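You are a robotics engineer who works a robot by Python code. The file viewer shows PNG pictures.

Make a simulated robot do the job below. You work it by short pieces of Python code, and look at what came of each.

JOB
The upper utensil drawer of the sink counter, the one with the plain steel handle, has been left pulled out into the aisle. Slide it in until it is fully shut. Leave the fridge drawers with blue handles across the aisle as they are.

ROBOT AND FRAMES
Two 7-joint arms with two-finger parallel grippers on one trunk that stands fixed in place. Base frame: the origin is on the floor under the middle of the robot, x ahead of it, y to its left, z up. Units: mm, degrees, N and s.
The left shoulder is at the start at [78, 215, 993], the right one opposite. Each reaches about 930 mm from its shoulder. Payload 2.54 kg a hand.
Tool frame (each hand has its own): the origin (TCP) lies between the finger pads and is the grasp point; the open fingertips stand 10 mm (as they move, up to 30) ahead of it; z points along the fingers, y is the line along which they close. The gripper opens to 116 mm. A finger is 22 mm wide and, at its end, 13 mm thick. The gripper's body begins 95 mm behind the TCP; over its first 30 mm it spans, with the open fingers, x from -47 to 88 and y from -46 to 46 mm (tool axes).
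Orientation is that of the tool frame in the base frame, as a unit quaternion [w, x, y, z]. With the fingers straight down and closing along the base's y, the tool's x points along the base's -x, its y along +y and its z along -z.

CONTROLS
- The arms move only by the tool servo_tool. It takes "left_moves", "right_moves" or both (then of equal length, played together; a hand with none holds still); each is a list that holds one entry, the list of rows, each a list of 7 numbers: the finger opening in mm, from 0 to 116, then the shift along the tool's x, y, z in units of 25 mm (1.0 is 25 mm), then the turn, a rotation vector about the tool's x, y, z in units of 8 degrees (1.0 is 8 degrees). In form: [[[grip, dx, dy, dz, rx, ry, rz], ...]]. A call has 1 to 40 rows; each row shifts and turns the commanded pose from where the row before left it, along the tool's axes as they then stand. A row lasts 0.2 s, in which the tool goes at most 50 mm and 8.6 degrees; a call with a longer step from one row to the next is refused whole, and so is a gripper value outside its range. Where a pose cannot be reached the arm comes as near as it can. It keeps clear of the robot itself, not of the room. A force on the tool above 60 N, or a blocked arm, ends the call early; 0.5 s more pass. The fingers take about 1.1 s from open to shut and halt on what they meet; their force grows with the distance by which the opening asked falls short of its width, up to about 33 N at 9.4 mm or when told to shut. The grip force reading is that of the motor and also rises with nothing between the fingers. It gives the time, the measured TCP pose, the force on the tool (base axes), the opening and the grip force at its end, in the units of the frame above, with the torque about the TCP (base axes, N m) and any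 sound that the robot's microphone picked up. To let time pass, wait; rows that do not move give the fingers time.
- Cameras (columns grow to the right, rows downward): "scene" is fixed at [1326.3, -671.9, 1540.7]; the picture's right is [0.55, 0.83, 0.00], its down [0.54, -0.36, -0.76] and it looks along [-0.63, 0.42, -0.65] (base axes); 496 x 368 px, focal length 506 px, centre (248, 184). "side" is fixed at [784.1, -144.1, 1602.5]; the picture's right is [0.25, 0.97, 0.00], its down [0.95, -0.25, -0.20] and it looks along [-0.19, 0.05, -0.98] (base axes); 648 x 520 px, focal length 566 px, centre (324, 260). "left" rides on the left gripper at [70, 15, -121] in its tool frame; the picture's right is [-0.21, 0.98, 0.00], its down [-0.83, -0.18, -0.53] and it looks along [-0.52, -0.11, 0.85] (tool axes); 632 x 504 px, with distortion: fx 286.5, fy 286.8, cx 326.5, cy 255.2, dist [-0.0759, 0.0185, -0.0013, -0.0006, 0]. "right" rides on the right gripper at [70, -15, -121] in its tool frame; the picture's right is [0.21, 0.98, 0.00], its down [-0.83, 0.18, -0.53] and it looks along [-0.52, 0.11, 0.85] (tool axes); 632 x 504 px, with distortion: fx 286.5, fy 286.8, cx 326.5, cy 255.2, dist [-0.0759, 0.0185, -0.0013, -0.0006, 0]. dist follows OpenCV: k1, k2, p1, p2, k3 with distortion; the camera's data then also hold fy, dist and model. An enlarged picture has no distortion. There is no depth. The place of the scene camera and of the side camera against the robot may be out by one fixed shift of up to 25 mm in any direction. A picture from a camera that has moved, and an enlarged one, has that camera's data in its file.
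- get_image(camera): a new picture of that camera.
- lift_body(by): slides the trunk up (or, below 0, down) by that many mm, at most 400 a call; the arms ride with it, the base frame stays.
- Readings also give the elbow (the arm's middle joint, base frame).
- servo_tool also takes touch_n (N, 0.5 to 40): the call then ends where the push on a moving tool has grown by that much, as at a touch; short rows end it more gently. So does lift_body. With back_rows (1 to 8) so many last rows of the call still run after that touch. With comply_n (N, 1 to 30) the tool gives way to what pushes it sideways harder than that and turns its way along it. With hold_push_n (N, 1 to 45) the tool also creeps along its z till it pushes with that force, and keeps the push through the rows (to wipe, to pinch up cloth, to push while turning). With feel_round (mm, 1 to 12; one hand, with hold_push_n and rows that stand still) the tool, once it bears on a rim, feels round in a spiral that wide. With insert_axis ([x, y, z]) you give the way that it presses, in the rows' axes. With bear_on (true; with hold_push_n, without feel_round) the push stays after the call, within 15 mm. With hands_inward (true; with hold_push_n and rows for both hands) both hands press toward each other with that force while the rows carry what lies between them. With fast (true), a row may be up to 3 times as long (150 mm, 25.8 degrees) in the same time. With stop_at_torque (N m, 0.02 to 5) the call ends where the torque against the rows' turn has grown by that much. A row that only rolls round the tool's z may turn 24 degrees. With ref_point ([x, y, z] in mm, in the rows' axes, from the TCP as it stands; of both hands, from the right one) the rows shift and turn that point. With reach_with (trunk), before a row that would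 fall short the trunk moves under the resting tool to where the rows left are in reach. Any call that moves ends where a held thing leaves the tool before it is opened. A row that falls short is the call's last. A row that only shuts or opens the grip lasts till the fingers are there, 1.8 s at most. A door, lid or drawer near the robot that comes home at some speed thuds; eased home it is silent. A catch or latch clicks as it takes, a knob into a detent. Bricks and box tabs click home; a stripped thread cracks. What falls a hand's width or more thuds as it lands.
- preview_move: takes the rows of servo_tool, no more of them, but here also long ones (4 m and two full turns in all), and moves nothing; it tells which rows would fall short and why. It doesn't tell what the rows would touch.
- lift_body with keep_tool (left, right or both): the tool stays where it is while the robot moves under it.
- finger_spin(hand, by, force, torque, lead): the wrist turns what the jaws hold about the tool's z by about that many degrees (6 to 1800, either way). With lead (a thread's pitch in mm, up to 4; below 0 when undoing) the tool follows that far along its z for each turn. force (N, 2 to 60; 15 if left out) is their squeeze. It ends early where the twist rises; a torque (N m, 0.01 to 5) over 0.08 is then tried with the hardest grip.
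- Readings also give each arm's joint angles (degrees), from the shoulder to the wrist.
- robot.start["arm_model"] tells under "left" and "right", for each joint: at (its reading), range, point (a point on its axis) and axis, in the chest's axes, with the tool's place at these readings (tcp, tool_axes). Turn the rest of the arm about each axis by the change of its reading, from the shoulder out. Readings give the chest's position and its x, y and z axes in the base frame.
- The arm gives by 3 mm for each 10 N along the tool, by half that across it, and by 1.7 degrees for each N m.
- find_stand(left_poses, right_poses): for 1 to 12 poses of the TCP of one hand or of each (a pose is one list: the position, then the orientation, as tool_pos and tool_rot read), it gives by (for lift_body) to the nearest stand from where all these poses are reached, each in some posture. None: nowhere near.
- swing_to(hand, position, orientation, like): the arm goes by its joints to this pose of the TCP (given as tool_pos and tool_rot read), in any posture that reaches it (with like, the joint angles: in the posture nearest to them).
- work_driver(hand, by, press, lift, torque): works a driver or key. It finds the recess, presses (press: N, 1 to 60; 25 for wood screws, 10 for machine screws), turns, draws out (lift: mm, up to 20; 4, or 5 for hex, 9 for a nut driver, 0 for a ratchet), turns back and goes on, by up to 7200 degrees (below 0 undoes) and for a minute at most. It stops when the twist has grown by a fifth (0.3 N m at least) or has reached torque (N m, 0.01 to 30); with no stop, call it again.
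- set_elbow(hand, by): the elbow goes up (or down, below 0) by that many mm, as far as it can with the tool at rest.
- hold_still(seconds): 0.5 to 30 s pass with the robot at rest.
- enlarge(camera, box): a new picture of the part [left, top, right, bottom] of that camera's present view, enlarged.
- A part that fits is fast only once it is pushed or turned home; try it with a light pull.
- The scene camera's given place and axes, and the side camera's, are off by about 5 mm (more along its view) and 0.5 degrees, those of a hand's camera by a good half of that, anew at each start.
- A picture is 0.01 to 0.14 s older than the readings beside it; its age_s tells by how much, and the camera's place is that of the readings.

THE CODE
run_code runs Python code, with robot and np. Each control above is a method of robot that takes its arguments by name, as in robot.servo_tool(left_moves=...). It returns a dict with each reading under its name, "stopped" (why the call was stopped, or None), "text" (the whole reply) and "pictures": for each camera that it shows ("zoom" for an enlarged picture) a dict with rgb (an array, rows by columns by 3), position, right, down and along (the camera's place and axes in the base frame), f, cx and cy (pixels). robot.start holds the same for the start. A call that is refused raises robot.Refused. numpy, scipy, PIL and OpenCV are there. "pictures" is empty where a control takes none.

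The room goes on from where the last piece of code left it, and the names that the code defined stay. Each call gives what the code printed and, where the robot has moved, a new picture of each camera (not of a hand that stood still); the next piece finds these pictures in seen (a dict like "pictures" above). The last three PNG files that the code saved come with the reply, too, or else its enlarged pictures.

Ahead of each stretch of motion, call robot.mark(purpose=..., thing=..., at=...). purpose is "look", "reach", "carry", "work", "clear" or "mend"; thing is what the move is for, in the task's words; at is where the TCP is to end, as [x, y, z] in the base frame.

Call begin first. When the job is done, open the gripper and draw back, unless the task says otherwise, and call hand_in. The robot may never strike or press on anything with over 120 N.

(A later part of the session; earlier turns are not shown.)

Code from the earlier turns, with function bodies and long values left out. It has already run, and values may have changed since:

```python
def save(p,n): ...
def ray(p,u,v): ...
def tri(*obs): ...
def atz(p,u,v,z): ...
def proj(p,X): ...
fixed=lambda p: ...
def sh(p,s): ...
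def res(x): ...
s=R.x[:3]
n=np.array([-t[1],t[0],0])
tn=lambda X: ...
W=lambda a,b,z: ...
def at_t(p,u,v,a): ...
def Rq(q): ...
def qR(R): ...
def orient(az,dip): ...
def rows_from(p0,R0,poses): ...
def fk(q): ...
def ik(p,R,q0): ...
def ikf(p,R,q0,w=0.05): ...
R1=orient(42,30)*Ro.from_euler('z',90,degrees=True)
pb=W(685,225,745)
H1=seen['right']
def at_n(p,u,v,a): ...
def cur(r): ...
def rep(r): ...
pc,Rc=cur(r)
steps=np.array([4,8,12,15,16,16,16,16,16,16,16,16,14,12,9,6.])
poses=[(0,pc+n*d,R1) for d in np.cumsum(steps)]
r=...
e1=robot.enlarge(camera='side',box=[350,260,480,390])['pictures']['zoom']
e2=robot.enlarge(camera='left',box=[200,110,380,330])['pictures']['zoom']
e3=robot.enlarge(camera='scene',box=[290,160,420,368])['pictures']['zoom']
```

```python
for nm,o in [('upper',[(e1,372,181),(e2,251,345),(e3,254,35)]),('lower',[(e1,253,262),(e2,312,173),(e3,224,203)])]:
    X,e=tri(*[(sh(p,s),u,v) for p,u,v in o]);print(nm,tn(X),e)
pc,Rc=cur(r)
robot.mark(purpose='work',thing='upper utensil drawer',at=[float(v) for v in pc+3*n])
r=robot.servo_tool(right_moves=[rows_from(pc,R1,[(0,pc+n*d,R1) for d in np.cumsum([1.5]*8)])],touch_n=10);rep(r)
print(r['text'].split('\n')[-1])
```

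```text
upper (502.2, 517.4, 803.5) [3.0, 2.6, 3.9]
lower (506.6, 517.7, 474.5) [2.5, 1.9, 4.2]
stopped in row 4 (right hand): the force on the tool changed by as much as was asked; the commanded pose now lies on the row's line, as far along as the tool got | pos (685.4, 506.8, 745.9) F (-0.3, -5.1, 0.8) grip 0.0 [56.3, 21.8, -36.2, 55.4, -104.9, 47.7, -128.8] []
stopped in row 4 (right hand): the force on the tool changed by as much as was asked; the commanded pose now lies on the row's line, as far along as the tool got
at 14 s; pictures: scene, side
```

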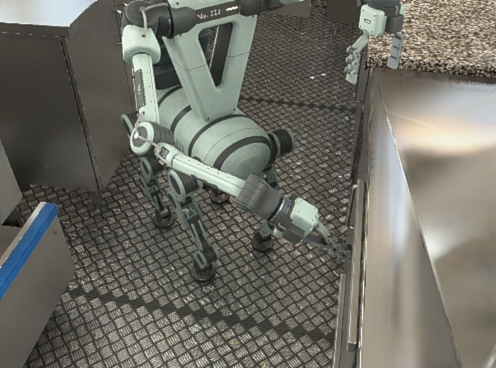

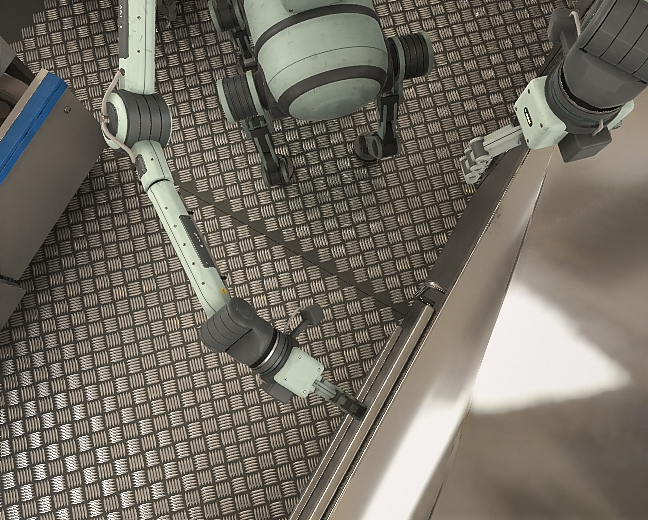

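```python
pc,Rc=cur(r)
pe=W(670,340,795)
robot.mark(purpose='clear',thing='upper utensil drawer',at=[float(v) for v in pe])
us=[.05,.14,.26,.39,.52,.65,.77,.88,.96,1.0];gs=[0,0,0,116,116,116,116,116,116,116]
r=robot.servo_tool(right_moves=[rows_from(pc,R1,[(g,pc+(pe-pc)*u,R1) for g,u in zip(gs,us)])]);rep(r);print(r['text'].split('\n')[-1])
f1=robot.enlarge(camera='side',box=[350,260,480,390])['pictures']['zoom']
```

```text
None | pos (670.0, 340.0, 794.3) F (-0.6, -0.5, 0.4) grip 115.3 [39.9, 46.9, -27.5, 90.5, -99.4, 53.0, -116.5] []
chest axes: [[1.0, 0.0, 0.0001], [0.0, 1.0, 0.0001], [-0.0001, -0.0001, 1.0]]
at 17 s; pictures: scene, right, side, 039_zoom.png
```

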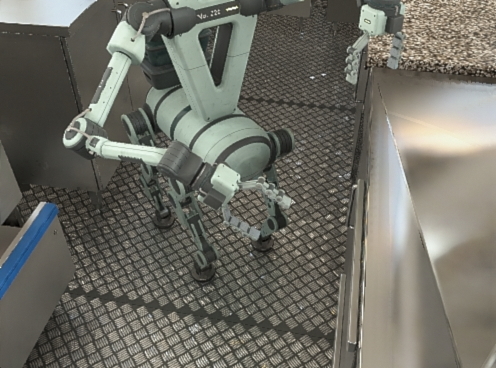

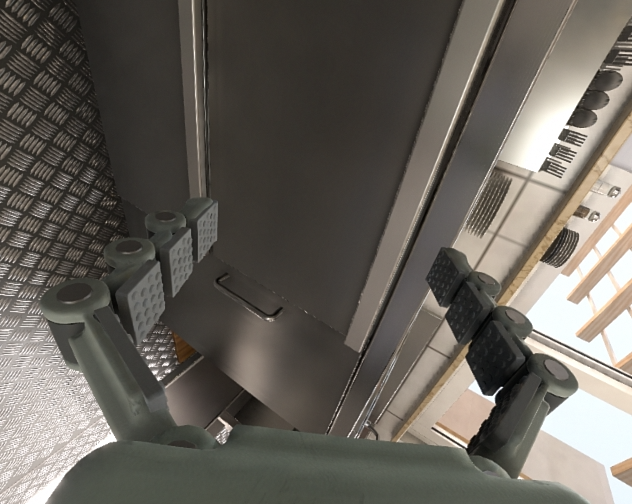

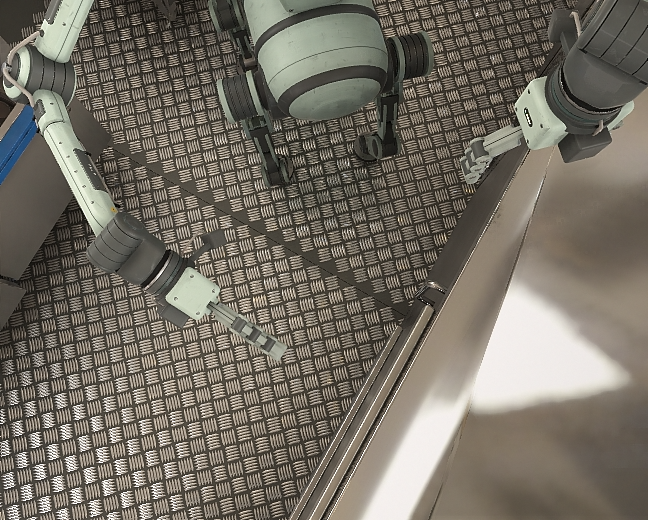

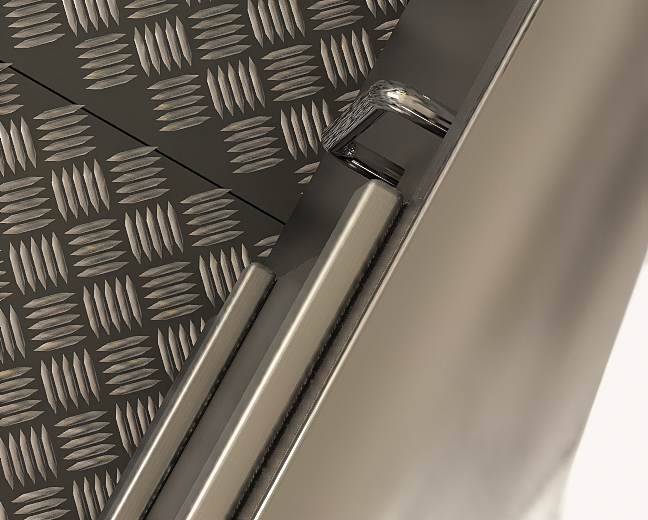

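Request:
hand_in()

```text
Handed in.
```

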